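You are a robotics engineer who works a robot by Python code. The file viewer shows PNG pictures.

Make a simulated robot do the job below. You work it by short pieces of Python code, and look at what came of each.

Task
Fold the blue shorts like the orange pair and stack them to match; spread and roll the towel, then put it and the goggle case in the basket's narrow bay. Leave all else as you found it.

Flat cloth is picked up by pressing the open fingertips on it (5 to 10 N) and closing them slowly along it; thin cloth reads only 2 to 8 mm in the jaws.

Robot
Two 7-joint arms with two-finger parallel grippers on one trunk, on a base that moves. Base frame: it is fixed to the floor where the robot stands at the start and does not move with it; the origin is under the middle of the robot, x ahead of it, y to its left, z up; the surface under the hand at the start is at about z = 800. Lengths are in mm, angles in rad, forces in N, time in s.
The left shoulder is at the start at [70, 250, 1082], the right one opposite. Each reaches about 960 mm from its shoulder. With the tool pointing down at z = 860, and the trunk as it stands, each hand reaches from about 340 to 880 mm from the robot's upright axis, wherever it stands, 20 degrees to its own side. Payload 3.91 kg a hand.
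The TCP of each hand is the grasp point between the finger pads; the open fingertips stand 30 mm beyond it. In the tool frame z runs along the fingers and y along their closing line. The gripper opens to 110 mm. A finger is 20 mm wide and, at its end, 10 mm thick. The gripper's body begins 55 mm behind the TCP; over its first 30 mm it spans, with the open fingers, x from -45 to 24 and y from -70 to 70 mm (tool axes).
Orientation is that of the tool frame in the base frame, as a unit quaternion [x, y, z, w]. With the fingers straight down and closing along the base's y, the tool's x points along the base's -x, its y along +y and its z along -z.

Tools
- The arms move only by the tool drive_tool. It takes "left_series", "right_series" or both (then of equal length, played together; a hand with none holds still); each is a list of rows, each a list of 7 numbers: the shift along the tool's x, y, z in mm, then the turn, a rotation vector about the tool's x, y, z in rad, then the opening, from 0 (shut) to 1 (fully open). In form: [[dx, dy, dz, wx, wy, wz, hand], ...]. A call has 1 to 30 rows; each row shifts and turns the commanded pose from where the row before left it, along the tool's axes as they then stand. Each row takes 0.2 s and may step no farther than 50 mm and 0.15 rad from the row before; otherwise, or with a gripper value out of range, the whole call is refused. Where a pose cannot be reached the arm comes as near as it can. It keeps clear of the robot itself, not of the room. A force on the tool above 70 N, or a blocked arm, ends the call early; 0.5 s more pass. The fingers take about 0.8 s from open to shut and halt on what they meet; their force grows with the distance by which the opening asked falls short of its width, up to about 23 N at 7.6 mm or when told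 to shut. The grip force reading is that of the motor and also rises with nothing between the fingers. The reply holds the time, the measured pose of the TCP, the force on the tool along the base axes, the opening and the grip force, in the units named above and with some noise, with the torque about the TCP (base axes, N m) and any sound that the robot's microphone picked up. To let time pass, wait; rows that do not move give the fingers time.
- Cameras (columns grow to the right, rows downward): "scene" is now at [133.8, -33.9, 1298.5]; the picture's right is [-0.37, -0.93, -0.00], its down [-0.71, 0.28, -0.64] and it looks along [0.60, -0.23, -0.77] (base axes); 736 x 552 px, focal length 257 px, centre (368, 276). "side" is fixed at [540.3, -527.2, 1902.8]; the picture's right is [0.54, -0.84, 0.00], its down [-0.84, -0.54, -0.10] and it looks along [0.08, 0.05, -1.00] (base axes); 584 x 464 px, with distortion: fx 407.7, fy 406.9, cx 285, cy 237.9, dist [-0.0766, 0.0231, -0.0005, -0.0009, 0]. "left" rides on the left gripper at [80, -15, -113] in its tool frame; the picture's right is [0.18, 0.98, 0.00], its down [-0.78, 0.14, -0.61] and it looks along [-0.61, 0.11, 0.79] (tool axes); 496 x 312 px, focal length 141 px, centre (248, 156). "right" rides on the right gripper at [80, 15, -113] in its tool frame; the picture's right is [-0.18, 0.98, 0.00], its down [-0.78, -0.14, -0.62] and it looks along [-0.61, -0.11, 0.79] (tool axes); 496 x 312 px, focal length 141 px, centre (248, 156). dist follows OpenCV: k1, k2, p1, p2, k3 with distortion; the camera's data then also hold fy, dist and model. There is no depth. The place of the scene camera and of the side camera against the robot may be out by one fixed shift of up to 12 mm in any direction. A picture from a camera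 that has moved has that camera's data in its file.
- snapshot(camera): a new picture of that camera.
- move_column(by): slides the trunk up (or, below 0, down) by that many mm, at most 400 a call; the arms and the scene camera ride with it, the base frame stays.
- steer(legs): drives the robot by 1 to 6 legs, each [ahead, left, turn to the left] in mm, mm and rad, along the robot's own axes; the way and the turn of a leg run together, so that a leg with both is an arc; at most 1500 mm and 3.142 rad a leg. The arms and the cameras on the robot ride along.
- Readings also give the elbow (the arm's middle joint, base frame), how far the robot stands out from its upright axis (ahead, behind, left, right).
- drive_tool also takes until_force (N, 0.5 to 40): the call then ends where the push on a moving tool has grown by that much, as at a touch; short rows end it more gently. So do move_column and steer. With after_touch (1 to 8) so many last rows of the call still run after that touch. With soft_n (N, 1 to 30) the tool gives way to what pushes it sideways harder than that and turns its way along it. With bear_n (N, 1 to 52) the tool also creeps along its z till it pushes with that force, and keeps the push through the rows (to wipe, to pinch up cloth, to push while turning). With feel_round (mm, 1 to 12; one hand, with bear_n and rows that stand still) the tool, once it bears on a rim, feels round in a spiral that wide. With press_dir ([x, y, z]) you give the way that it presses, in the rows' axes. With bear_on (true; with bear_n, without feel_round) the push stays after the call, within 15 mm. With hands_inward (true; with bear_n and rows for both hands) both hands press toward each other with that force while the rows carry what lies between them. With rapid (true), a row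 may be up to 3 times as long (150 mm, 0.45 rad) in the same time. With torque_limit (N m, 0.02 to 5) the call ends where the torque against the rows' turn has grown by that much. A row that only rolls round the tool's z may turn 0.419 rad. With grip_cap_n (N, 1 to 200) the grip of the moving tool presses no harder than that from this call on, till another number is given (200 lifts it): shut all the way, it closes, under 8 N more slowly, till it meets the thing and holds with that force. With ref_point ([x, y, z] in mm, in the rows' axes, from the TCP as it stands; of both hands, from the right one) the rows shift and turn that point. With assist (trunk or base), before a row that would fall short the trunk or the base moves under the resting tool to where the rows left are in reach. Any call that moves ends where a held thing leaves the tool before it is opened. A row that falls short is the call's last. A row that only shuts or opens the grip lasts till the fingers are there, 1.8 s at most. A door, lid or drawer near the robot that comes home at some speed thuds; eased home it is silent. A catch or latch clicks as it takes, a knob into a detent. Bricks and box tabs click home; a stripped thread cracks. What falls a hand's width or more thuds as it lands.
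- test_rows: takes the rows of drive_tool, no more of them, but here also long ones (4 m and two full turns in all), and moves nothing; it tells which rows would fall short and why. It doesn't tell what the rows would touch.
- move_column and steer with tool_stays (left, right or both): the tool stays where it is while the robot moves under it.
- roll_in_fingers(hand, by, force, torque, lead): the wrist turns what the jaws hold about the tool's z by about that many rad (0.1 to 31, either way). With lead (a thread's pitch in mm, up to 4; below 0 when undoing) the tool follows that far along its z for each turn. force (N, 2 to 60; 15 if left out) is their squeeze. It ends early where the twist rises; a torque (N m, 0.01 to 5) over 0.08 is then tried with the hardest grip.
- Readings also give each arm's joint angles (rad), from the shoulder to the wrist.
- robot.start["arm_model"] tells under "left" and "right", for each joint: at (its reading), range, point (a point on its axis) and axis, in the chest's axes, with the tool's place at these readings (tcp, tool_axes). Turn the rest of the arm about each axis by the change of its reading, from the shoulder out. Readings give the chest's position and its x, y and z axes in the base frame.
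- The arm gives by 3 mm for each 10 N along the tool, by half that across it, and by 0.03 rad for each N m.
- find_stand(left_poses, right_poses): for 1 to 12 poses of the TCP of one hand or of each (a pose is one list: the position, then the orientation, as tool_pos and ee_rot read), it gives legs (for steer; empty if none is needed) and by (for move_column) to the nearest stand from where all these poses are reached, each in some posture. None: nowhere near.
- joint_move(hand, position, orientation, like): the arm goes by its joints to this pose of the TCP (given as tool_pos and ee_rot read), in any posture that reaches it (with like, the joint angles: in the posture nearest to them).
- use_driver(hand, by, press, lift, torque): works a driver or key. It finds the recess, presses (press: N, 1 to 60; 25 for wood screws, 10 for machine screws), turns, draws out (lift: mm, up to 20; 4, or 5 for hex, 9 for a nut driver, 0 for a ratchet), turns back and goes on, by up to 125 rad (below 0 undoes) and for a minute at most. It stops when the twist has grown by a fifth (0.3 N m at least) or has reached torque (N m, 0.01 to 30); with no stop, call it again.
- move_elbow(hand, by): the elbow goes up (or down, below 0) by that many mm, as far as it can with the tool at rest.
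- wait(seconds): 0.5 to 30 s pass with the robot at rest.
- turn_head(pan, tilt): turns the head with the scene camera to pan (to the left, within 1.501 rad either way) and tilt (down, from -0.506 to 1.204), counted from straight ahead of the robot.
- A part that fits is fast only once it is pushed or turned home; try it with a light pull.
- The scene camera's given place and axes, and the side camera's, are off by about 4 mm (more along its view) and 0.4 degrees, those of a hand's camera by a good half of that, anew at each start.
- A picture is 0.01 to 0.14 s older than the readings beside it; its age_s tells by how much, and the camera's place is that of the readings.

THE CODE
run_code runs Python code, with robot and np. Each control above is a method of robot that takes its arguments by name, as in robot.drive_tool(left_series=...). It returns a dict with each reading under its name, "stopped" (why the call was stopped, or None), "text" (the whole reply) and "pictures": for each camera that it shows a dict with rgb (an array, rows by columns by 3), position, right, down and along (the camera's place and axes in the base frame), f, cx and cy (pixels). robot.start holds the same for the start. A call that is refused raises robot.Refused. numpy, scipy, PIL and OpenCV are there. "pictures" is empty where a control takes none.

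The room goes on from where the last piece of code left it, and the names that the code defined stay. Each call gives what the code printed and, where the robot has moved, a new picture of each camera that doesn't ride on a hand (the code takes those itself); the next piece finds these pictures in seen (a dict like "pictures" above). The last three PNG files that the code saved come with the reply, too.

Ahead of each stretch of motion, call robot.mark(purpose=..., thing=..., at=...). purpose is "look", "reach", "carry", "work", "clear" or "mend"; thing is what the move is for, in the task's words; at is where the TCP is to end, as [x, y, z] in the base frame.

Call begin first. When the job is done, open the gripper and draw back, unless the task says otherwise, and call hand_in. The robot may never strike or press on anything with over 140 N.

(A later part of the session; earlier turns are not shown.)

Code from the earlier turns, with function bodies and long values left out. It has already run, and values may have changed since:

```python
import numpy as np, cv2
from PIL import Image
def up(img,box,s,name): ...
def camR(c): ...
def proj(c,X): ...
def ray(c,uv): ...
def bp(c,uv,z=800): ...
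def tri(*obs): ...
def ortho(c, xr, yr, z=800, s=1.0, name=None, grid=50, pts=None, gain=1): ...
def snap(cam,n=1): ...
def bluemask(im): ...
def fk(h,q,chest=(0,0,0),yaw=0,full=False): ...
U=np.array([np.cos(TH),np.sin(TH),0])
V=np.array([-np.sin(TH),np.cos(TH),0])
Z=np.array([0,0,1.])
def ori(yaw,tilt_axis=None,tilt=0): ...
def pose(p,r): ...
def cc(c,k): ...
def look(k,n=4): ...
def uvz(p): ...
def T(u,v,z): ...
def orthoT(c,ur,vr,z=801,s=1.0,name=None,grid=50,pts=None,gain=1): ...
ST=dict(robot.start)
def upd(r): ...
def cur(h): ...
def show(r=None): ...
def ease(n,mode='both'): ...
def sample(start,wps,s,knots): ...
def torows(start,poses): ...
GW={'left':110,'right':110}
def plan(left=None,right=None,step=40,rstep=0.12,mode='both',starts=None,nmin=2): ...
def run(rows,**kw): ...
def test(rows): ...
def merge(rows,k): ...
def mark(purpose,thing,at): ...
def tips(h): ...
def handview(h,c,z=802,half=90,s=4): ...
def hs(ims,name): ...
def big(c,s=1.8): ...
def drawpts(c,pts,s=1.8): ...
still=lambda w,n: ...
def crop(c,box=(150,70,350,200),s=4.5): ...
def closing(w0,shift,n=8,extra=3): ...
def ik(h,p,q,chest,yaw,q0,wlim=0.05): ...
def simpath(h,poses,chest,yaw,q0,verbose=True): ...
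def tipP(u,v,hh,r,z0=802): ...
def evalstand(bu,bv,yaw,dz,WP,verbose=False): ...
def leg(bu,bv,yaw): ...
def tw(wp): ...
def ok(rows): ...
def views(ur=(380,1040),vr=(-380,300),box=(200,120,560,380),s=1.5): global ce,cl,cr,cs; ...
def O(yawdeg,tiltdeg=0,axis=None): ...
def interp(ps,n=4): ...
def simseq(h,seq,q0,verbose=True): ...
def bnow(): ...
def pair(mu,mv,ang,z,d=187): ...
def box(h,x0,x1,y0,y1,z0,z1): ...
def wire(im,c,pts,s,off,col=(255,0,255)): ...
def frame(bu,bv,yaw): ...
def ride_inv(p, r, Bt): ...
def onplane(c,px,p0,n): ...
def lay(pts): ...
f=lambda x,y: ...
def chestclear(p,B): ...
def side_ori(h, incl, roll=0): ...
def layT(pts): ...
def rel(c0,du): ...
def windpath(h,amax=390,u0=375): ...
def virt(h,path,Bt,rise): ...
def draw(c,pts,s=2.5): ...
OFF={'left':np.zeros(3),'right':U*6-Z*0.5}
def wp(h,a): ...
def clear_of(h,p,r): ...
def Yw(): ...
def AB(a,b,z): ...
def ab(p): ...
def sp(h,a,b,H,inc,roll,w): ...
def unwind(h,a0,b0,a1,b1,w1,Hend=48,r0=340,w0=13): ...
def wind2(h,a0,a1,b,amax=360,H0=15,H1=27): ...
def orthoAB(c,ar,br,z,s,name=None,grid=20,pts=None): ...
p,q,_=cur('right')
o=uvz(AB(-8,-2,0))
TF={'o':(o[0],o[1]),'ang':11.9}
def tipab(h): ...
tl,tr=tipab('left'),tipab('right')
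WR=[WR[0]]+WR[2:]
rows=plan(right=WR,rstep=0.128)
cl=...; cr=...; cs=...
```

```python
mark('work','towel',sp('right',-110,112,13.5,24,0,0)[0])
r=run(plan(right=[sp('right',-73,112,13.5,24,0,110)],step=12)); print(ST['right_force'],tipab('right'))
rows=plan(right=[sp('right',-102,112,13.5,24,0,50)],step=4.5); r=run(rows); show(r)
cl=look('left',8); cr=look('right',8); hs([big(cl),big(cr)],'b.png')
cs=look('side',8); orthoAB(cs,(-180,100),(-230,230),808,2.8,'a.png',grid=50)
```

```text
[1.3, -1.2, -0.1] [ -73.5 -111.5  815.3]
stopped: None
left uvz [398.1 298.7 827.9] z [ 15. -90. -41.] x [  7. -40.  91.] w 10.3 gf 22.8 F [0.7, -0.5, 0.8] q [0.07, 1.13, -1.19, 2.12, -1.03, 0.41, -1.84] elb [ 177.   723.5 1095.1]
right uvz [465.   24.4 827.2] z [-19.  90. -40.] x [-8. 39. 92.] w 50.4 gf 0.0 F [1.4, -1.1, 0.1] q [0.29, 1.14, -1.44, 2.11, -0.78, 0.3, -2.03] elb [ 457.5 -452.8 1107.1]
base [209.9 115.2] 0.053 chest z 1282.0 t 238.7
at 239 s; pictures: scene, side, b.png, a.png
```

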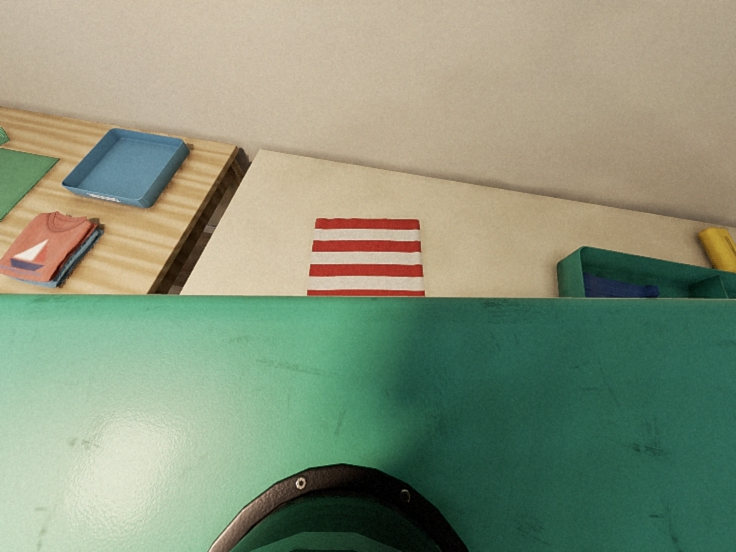

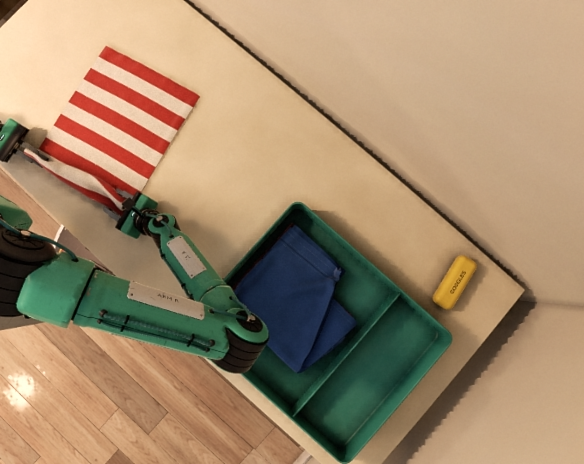

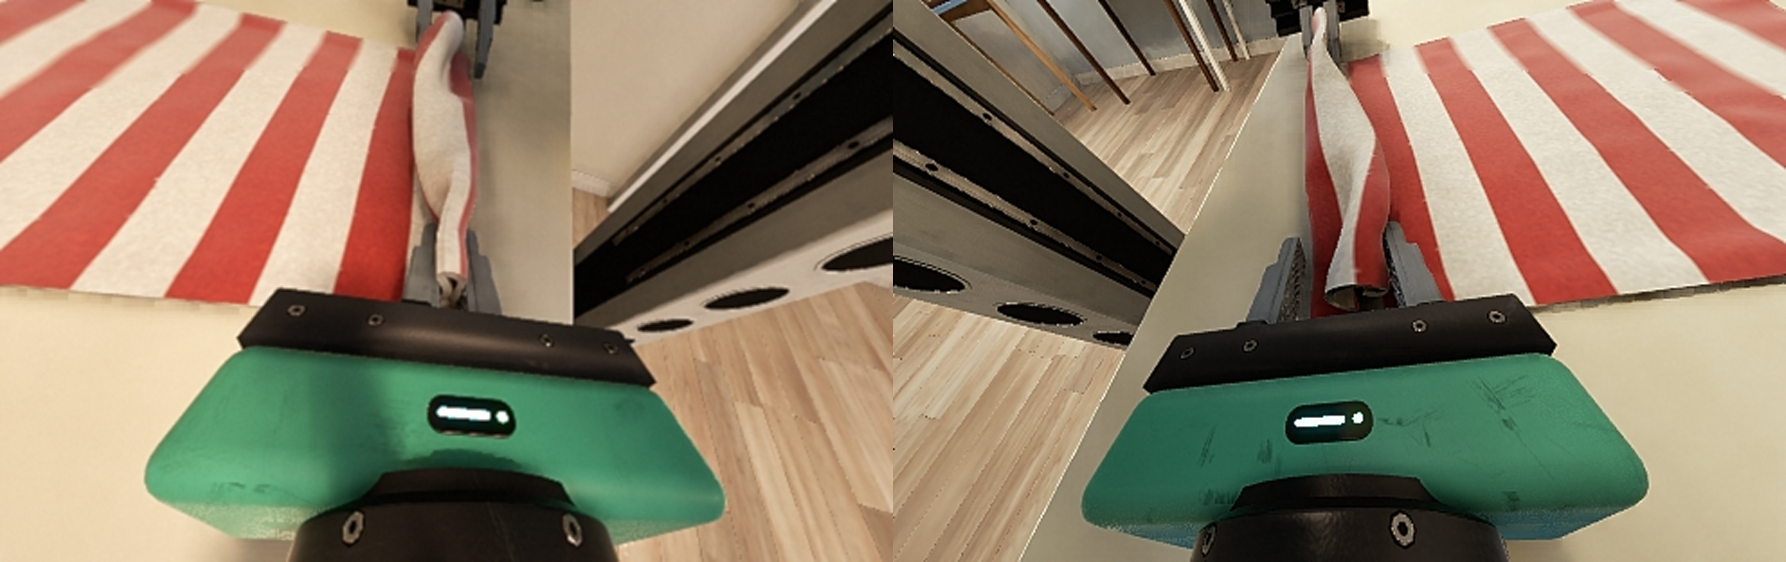

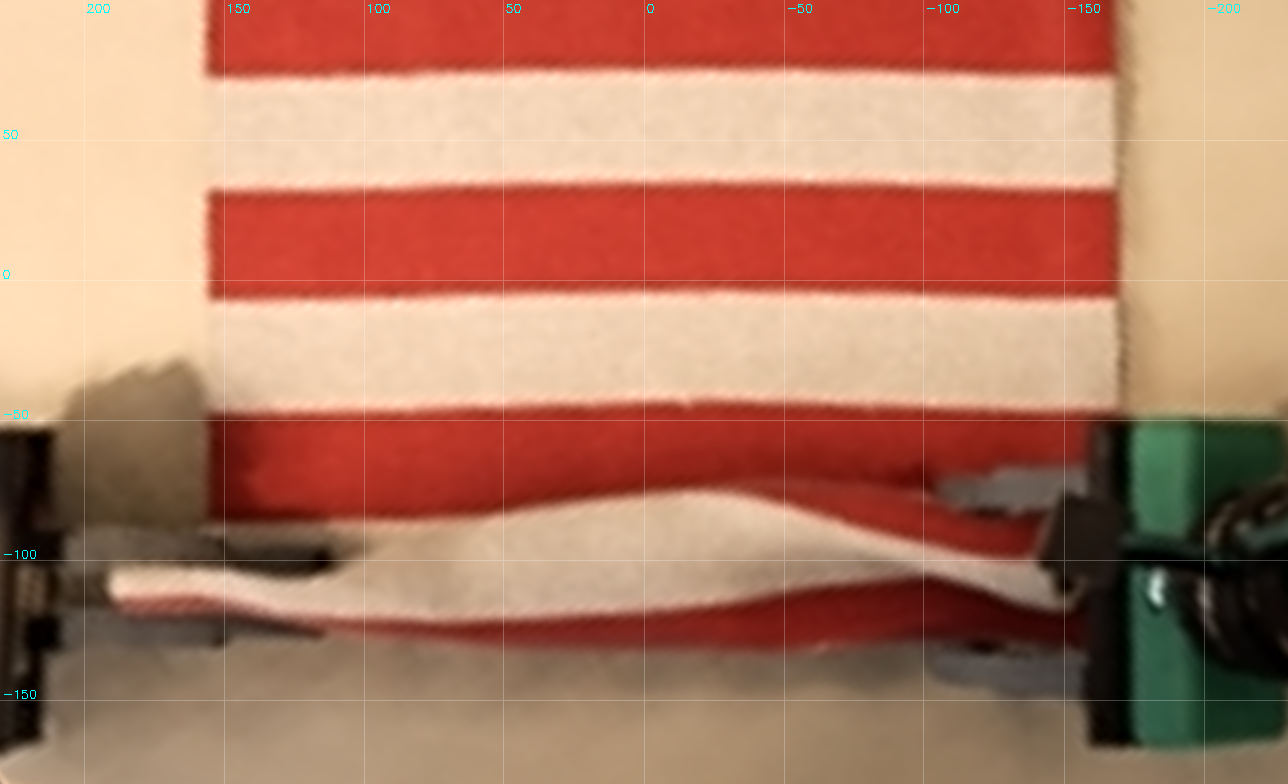

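```python
rows=plan(right=[sp('right',-104,112,13.5,24,0,8)],step=4.5,nmin=7)
rows['right_series']+=still(0,1)
r=run(rows); show(r)
cl=look('left',8); cr=look('right',8); hs([big(cl),big(cr)],'b.png')
cs=look('side',8); orthoAB(cs,(-180,100),(-230,230),808,2.8,'a.png',grid=50)
hs([orthoAB(cl,(-160,60),(-40,180),805,3.6,pts=[ab(t) for t in tips('left')]),orthoAB(cr,(-160,60),(-180,40),805,3.6,pts=[ab(t) for t in tips('right')])],'c.png')
```

```text
stopped: None
left uvz [398.1 298.6 827.9] z [ 15. -90. -41.] x [  7. -40.  91.] w 10.3 gf 23.5 F [0.6, -0.9, 1.0] q [0.07, 1.13, -1.19, 2.12, -1.03, 0.41, -1.84] elb [ 177.   723.5 1095.1]
right uvz [462.8  24.6 828.2] z [-19.  90. -40.] x [-9. 39. 91.] w 7.8 gf 22.0 F [0.7, -1.2, 1.5] q [0.28, 1.15, -1.44, 2.12, -0.78, 0.3, -2.04] elb [ 456.5 -453.  1108. ]
base [209.9 115.2] 0.053 chest z 1282.1 t 241.2
at 241 s; pictures: scene, side, b.png, a.png, c.png
```

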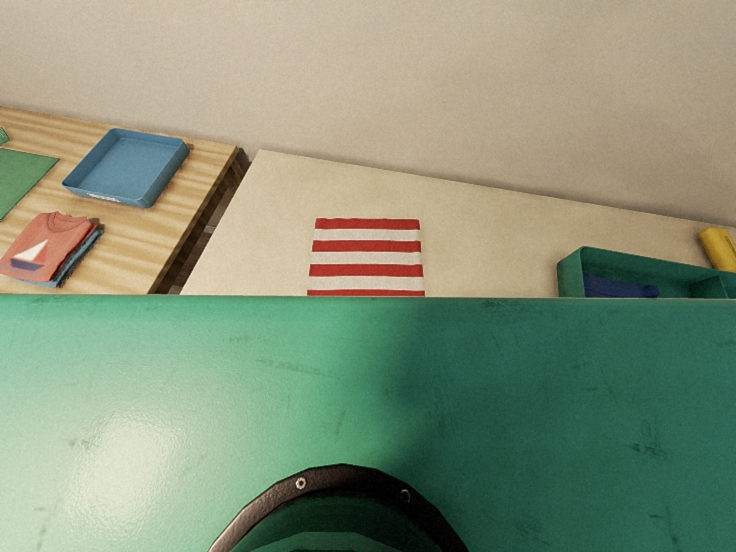

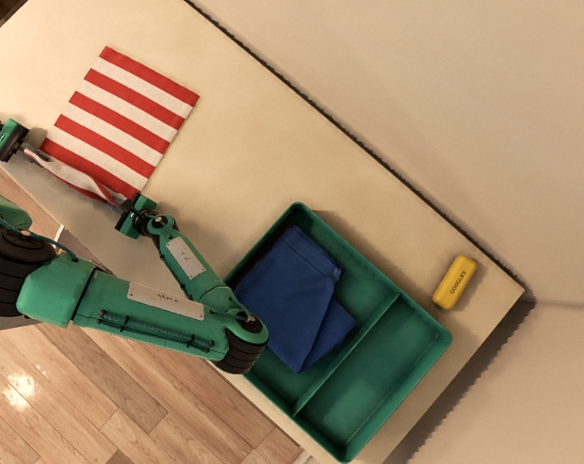

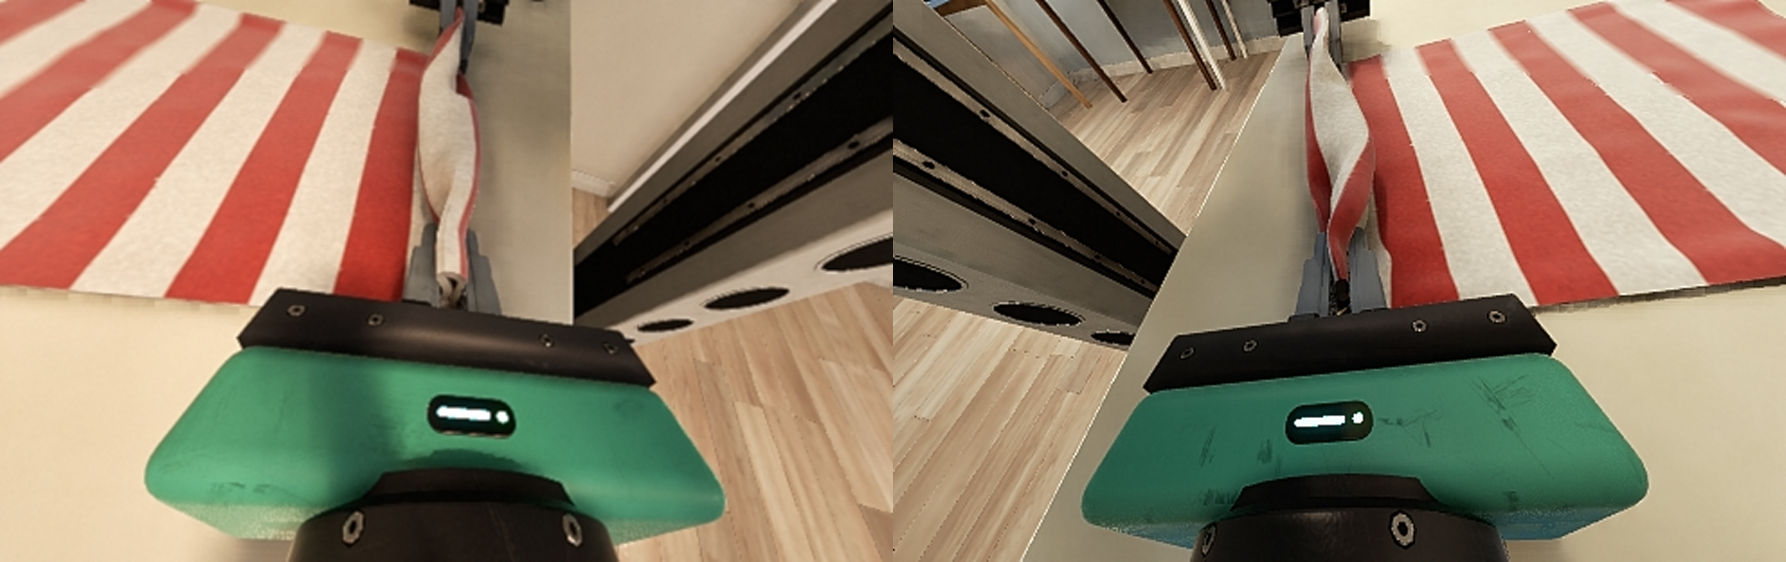

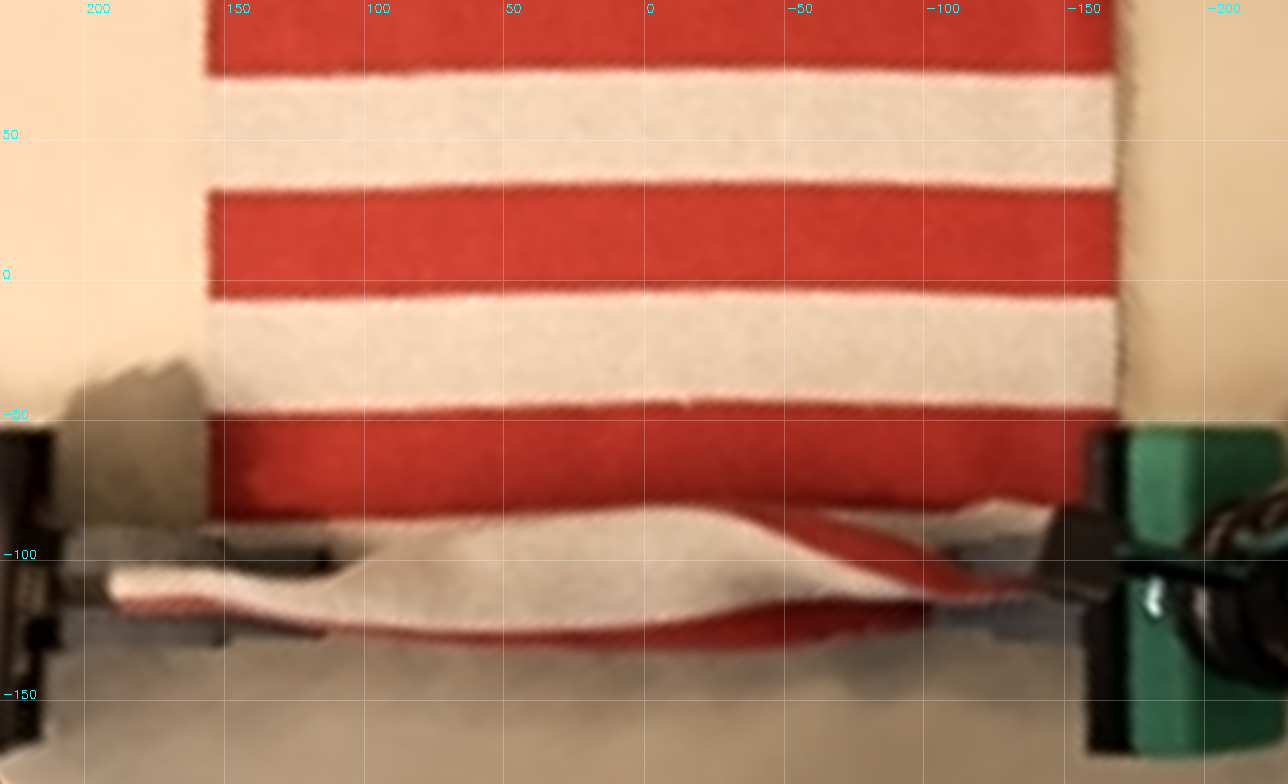

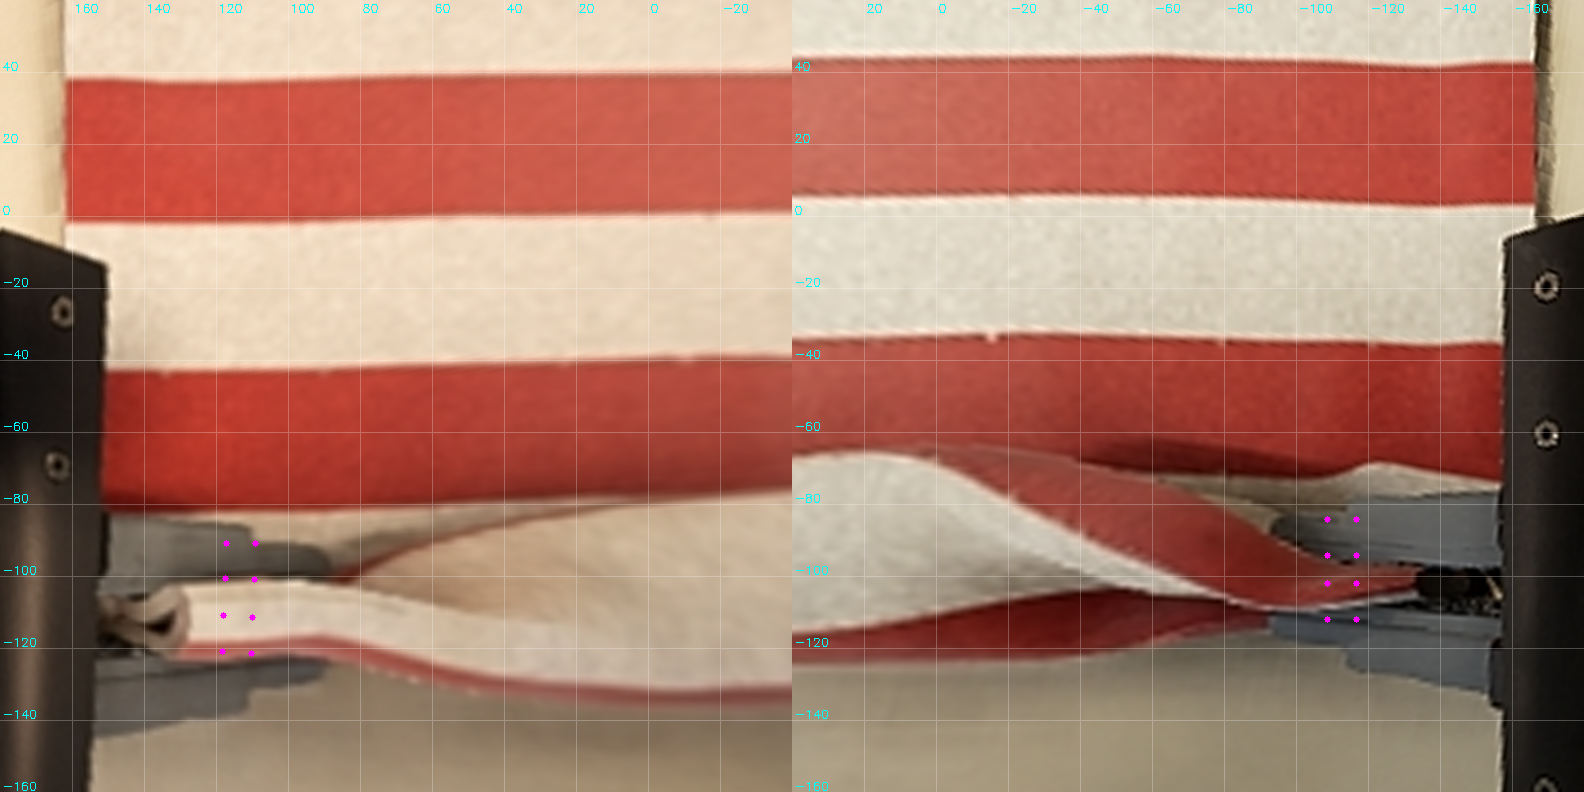

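```python
OFF['right']=Yw().apply(U)*6.5-Z*0.5
tl,tr=tipab('left'),tipab('right'); print(tl,tr)
def wpath(h,rolls,a0,a1,b,H0=14,H1=26):
    out=[]
    for ro in rolls:
        inc=np.interp(ro,[0,20,70,270,360,400],[24,21,0,0,20,20])
        H=np.interp(ro,[0,20,50,70,110,150,210,250,290,330,360,400],[H0,44,76,88,104,122,122,100,78,47,H1,H1])
        out.append(sp(h,a0+(a1-a0)*np.interp(ro,[0,70,150,210,360],[0,0.4,0.85,1,1]),b,H,inc,ro,0))
    return out
A1=[10,20,35,50,70,90,110,130,150,165,180]; A2=list(range(195,346,15))+[364]
mk=lambda A:plan(left=wpath('left',A,-105,-35,113),right=wpath('right',A,-105,-35,112),rstep=0.125)
rows=mk(A1)
if ok(mk(A1+A2)) and ok(rows):
    mark('work','towel',wpath('left',[180],-105,-35,113)[0][0]); r=run(rows); show(r)
    cl=look('left'); cr=look('right'); hs([big(cl),big(cr)],'b.png')
    cs=look('side',8); orthoAB(cs,(-130,200),(-260,230),922,2.6,'a.png',grid=50)
```

```text
[-106.1  113.7  815.7] [-104.7 -112.9  816.6]
52 rows: every row is in reach
26 rows: every row is in reach
stopped: None
left uvz [460.9 313.3 923.7] z [ 21. -98.  -0.] x [   0.    0. -100.] w 9.7 gf 23.0 F [0.8, -1.1, -0.1] q [0.49, 1.18, -1.52, 2.08, -0.03, 0.66, 0.56] elb [ 234.5  744.8 1131. ]
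right uvz [526.6  36.  922.1] z [-21.  98.  -0.] x [   0.   -0. -100.] w 5.9 gf 17.3 F [1.0, -0.8, -1.2] q [0.78, 1.15, -1.85, 2.07, 0.18, 0.68, 0.39] elb [ 525.3 -440.2 1151.1]
base [209.9 115.2] 0.053 chest z 1282.2 t 247.6
at 249 s; pictures: scene, side, b.png, a.png
```

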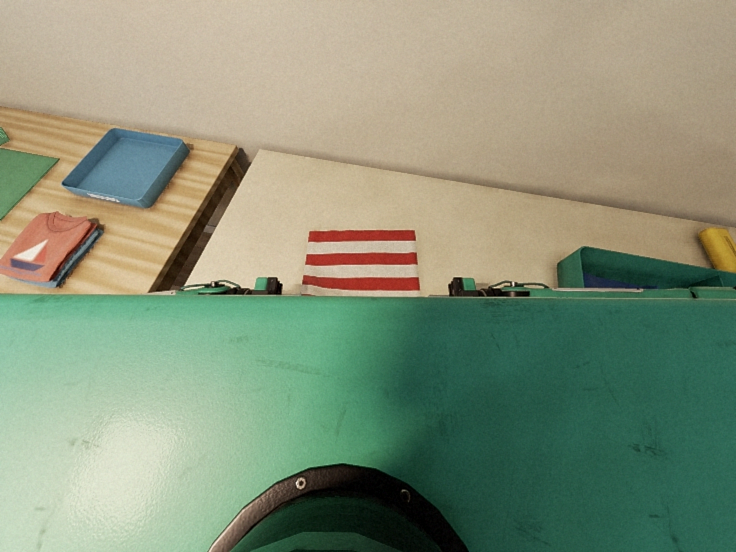

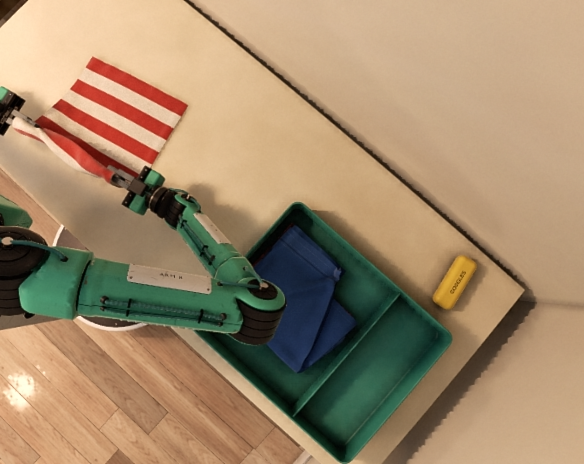

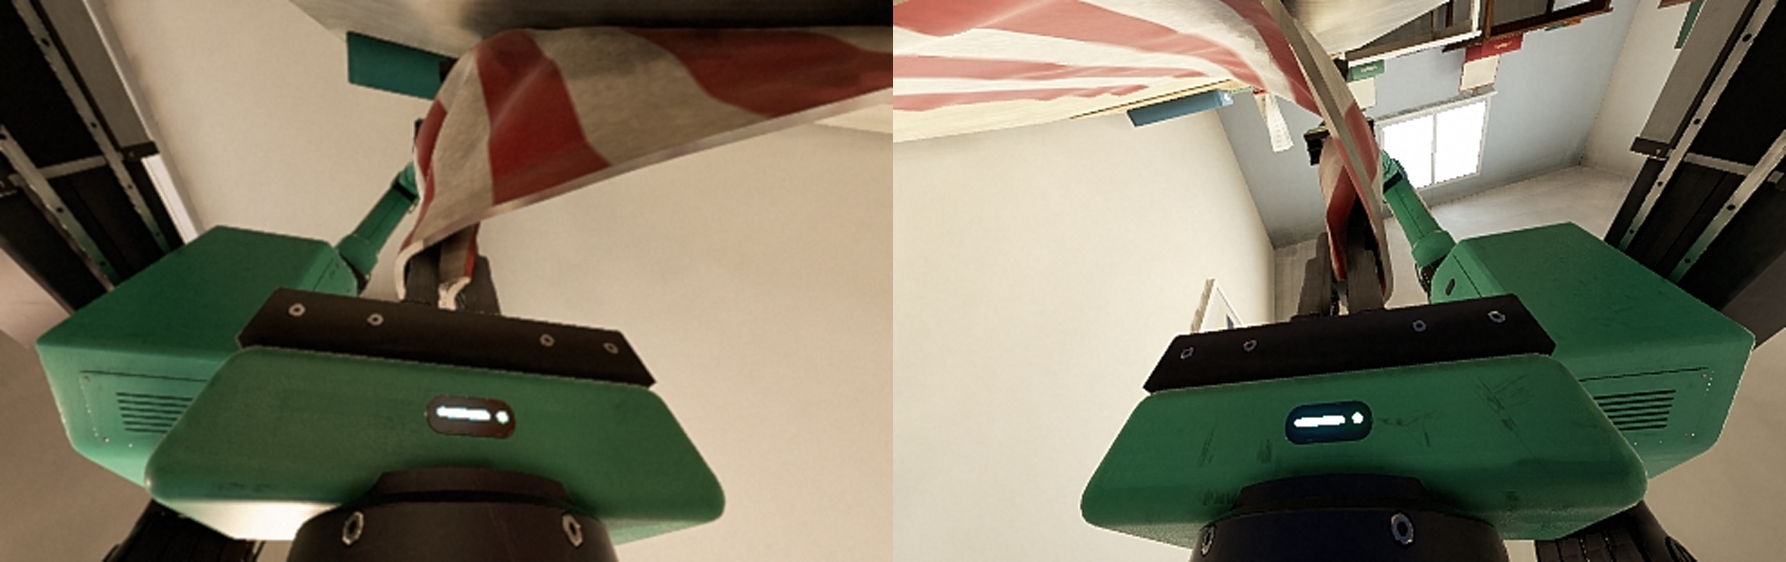

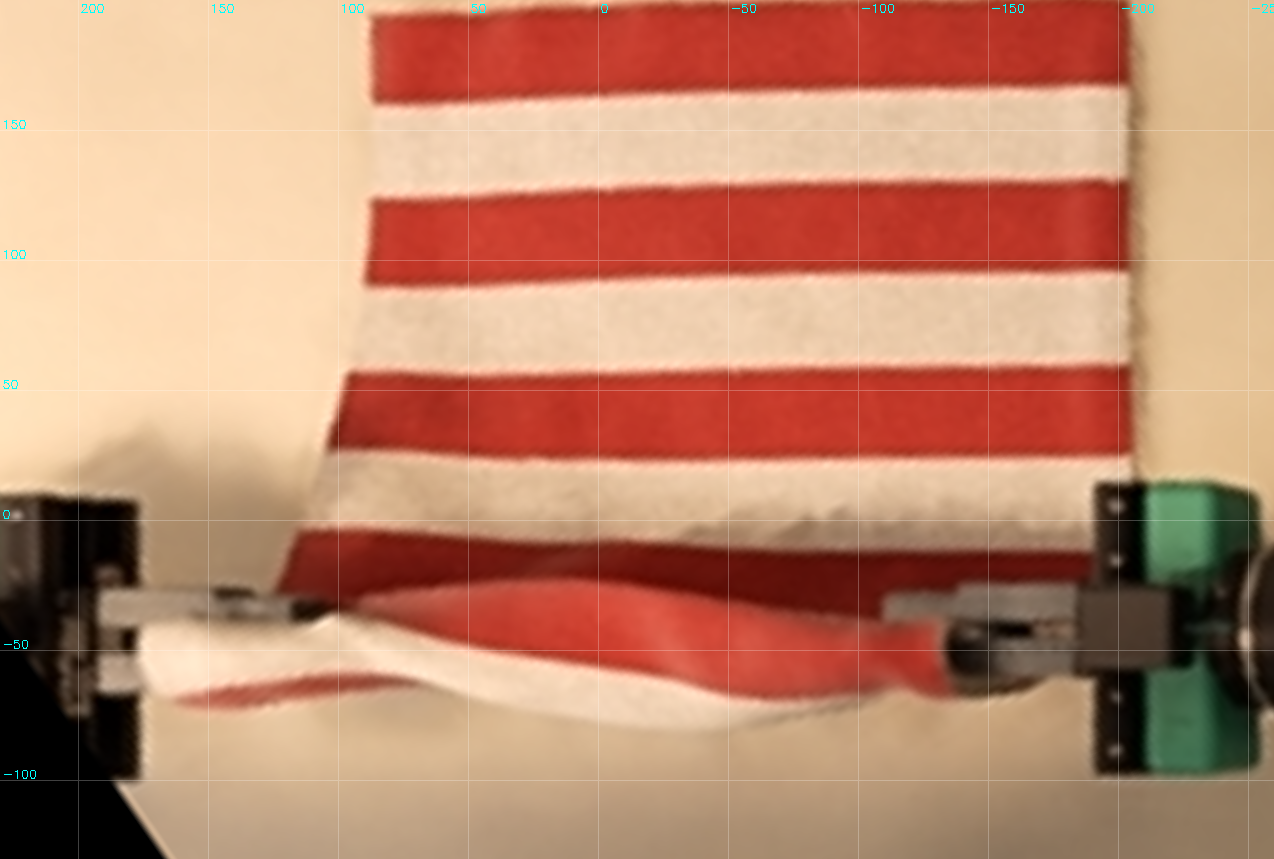

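```python
cl=look('left',8); cr=look('right',8)
hs([crop(cl,(190,0,330,190),5),crop(cr,(180,0,320,190),5)],'b.png')
Image.fromarray(crop(cs,(0,90,170,220),8)).save('a.png')
```

```text
at 249 s; pictures: b.png, a.png
```

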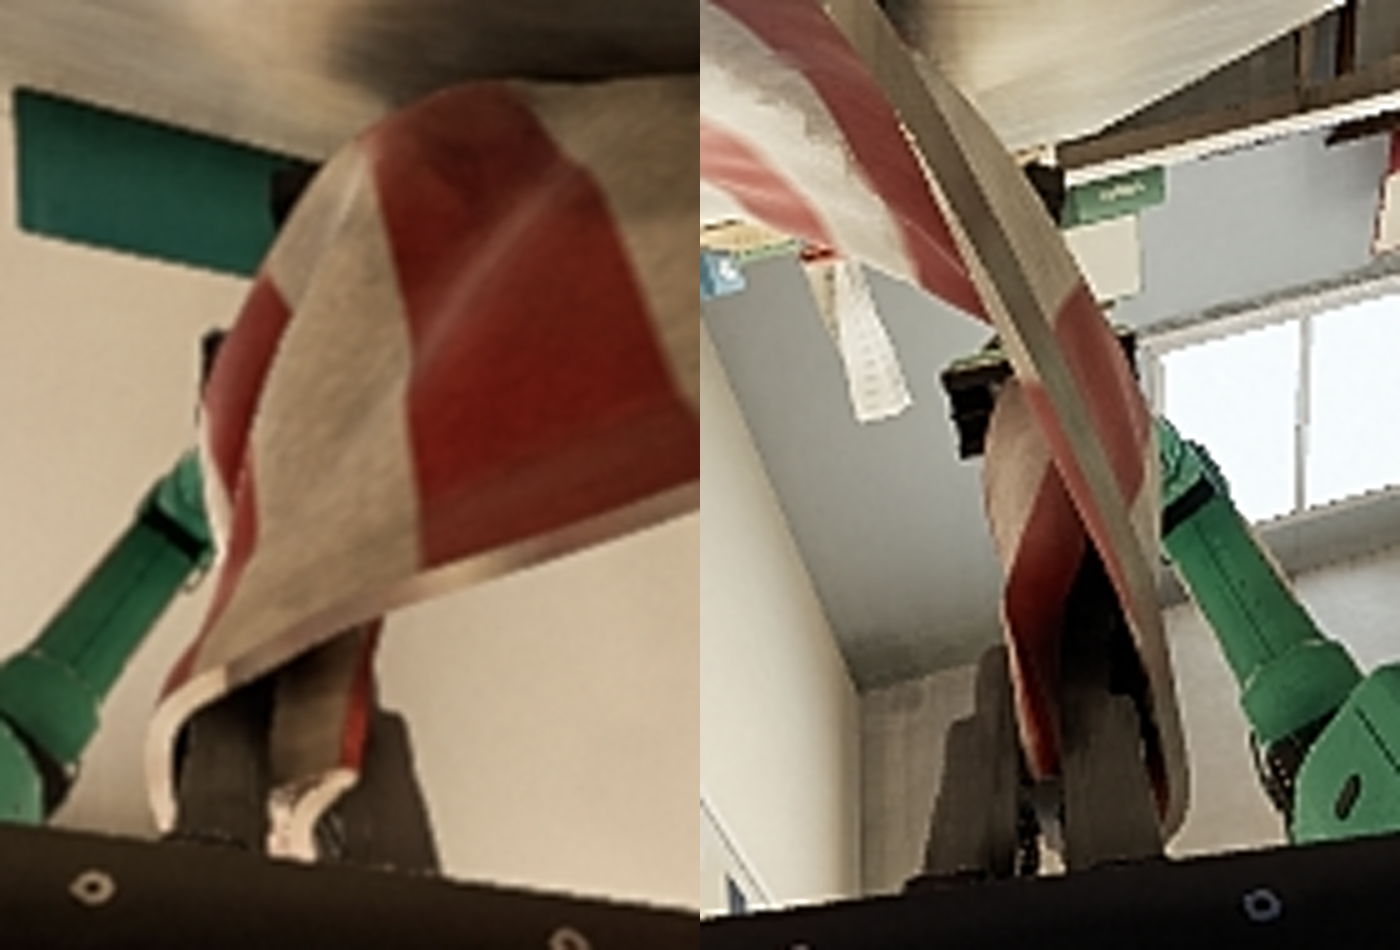

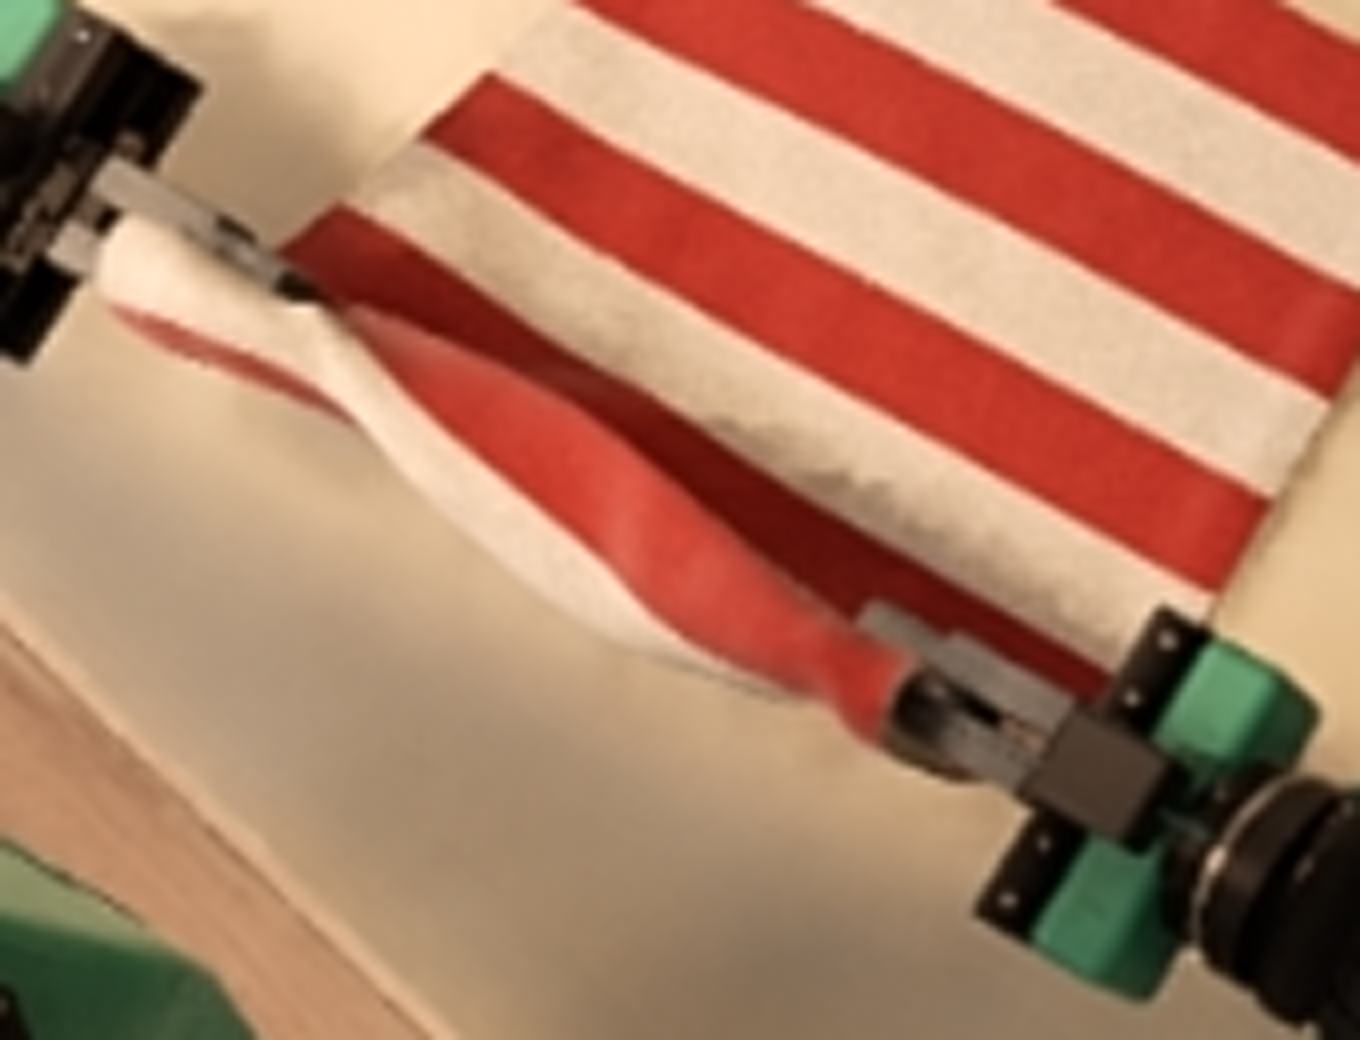

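```python
def wpath2(h,rolls,aa,b,H1=26):
    out=[]
    for ro in rolls:
        inc=np.interp(ro,[0,20,70,270,360,400],[24,21,0,0,20,20])
        H=np.interp(ro,[0,20,50,70,110,150,210,250,290,330,360,400],[14,44,76,88,104,122,122,100,78,47,H1,H1])
        out.append(sp(h,np.interp(ro,[180,230,360],aa),b,H,inc,ro,0))
    return out
for amax in (366,362,358,352):
    A=list(range(195,346,15))+[amax]
    WL=wpath2('left',A,[-40,-22,-20],113); WR=wpath2('right',A,[-40,-28,-26],112)
    rows=plan(left=WL,right=WR,rstep=0.125)
    good=ok(rows)
    if good: break
print(amax)
if good:
    mark('work','towel',WL[-1][0]); r=run(rows); show(r)
    cl=look('left'); cr=look('right'); hs([big(cl),big(cr)],'b.png')
    cs=look('side',8); orthoAB(cs,(-130,260),(-240,240),815,2.6,'a.png',grid=50)
```

```text
27 rows: every row is in reach
366
stopped: None
left uvz [480.7 315.6 838.8] z [ 20. -92. -34.] x [ 14. -31.  94.] w 9.4 gf 23.6 F [1.0, 0.4, 1.4] q [1.3, 0.87, -2.55, 2.01, 0.88, 0.52, 3.01] elb [ 413.9  718.6 1195. ]
right uvz [538.9  41.  838.4] z [-19.  92. -34.] x [ 0. 35. 94.] w 5.9 gf 17.4 F [1.3, -1.4, -0.1] q [1.3, 0.86, -2.55, 2.0, 0.88, 0.52, 3.01] elb [ 641.3 -353.9 1195.1]
base [209.9 115.2] 0.053 chest z 1281.8 t 255.2
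at 255 s; pictures: scene, side, b.png, a.png
```

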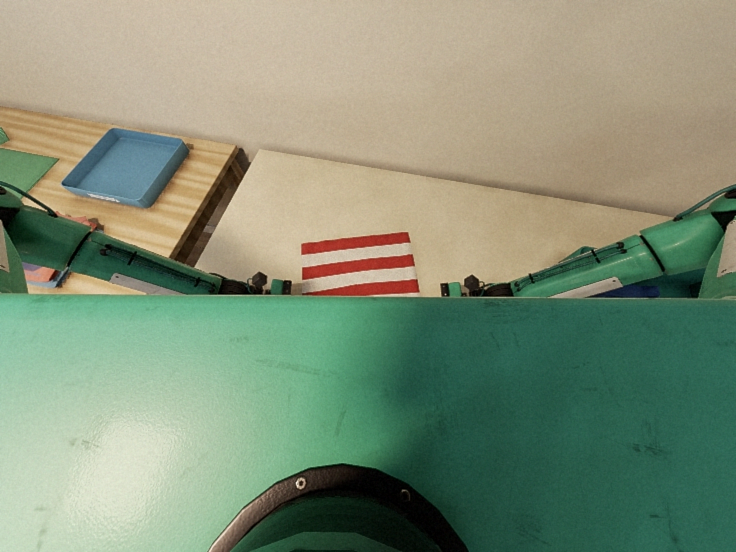

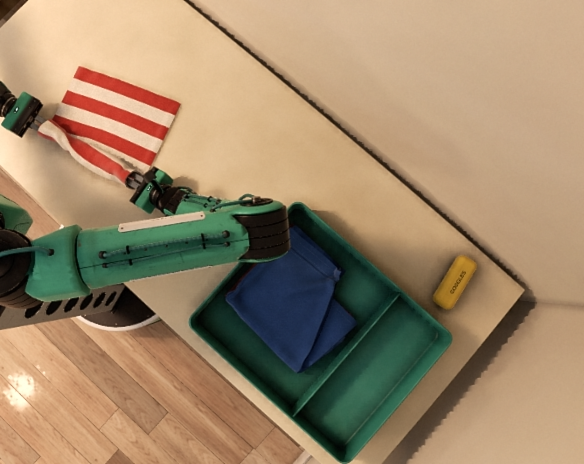

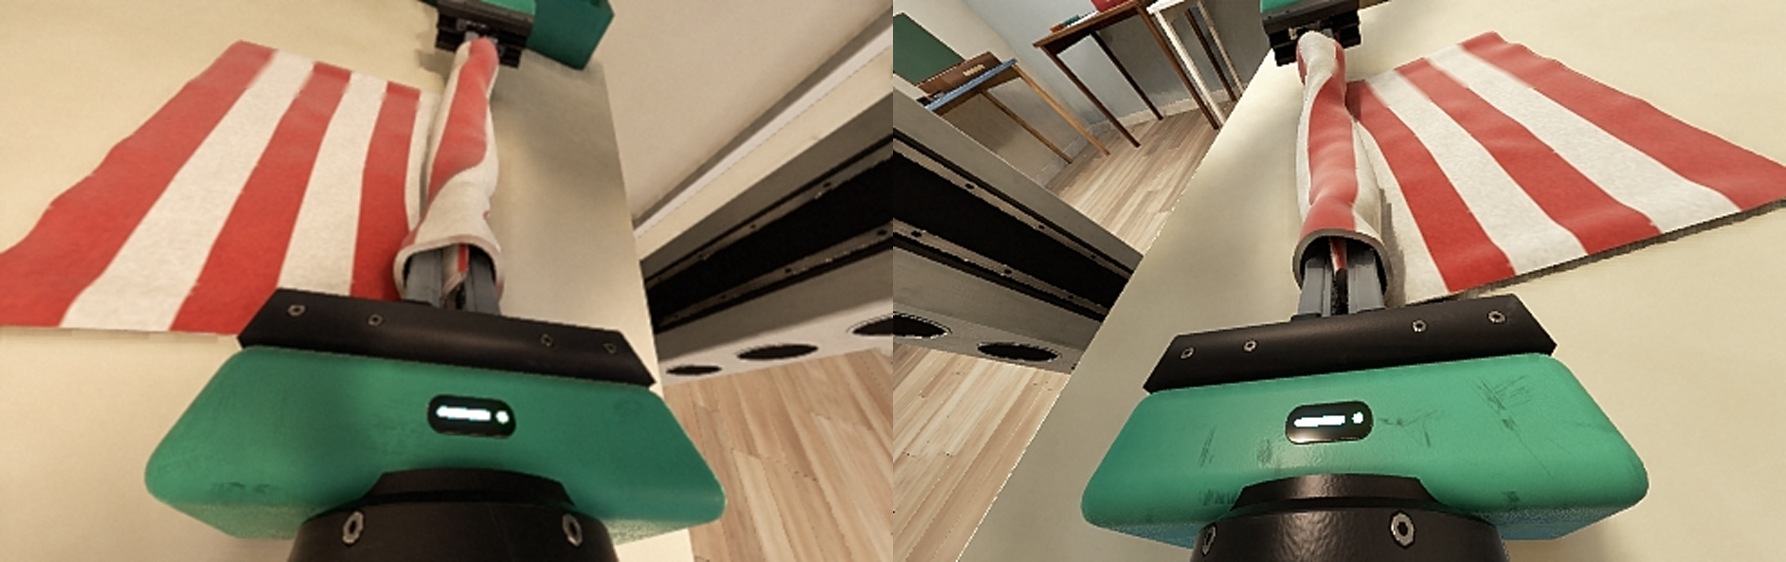

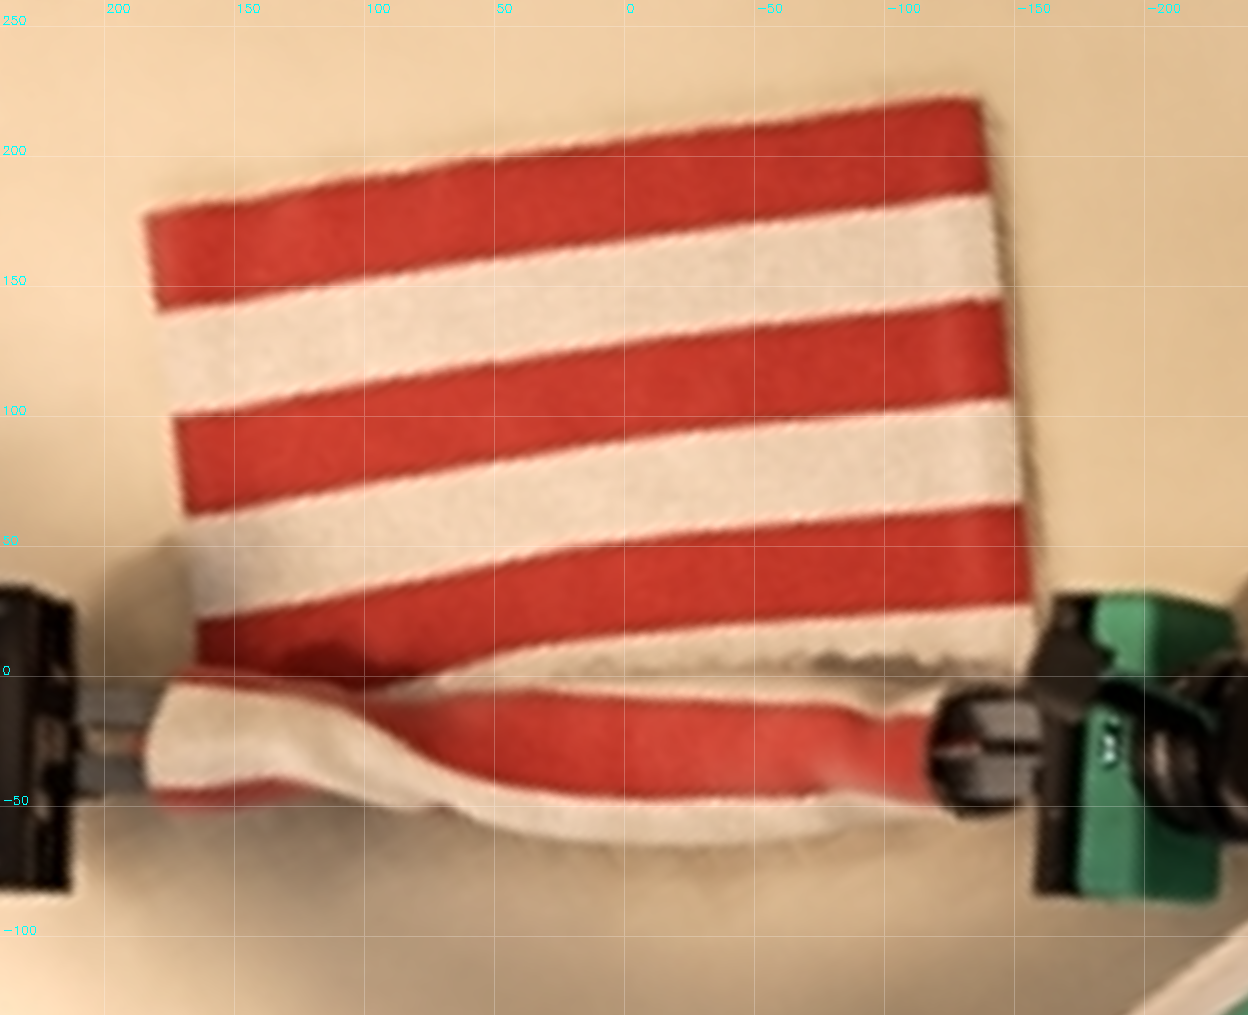

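```python
tl=tipab('left'); print(tl)
for a1,a2 in ((354,342),(350,336),(346,328)):
    W=[sp('left',tl[0],tl[1]+18,31,20,a1,15),sp('left',tl[0],tl[1]+76,40,20,a2,15)]
    GW['left']=15
    rows=plan(left=W,step=11); rows['left_series']=[[1.0,0,-0.4,0,0,0,15/110]]*2+rows['left_series']
    if ok(rows):
        print(a1,a2,[round(clear_of('left',w[0],w[1])) for w in W])
        mark('clear','towel',W[-1][0]); r=run(rows); show(r); break
cl=look('left',8); cr=look('right',8); hs([big(cl),big(cr)],'b.png')
Image.fromarray(crop(cl,(170,20,320,170),7)).save('c.png')
cs=look('side',8); orthoAB(cs,(-130,260),(-240,240),815,2.6,'a.png',grid=50)
```

```text
[-20.5 112.5 828.6]
11 rows: every row is in reach
354 342 [18, 25]
stopped: None
left uvz [465.1 389.2 854.5] z [ 19. -92. -34.] x [-24. -38.  89.] w 16.1 gf 0.1 F [0.7, 0.3, 0.4] q [1.36, 1.09, -2.56, 1.99, 0.42, 0.59, 3.0] elb [ 340.2  754.4 1227. ]
right uvz [538.7  41.3 838.5] z [-19.  92. -34.] x [ 0. 35. 94.] w 5.9 gf 17.3 F [1.0, -1.3, -0.2] q [1.3, 0.86, -2.55, 2.0, 0.88, 0.52, 3.01] elb [ 641.3 -353.9 1195.1]
base [209.9 115.2] 0.054 chest z 1282.6 t 258.3
at 258 s; pictures: scene, side, b.png, c.png, a.png
```

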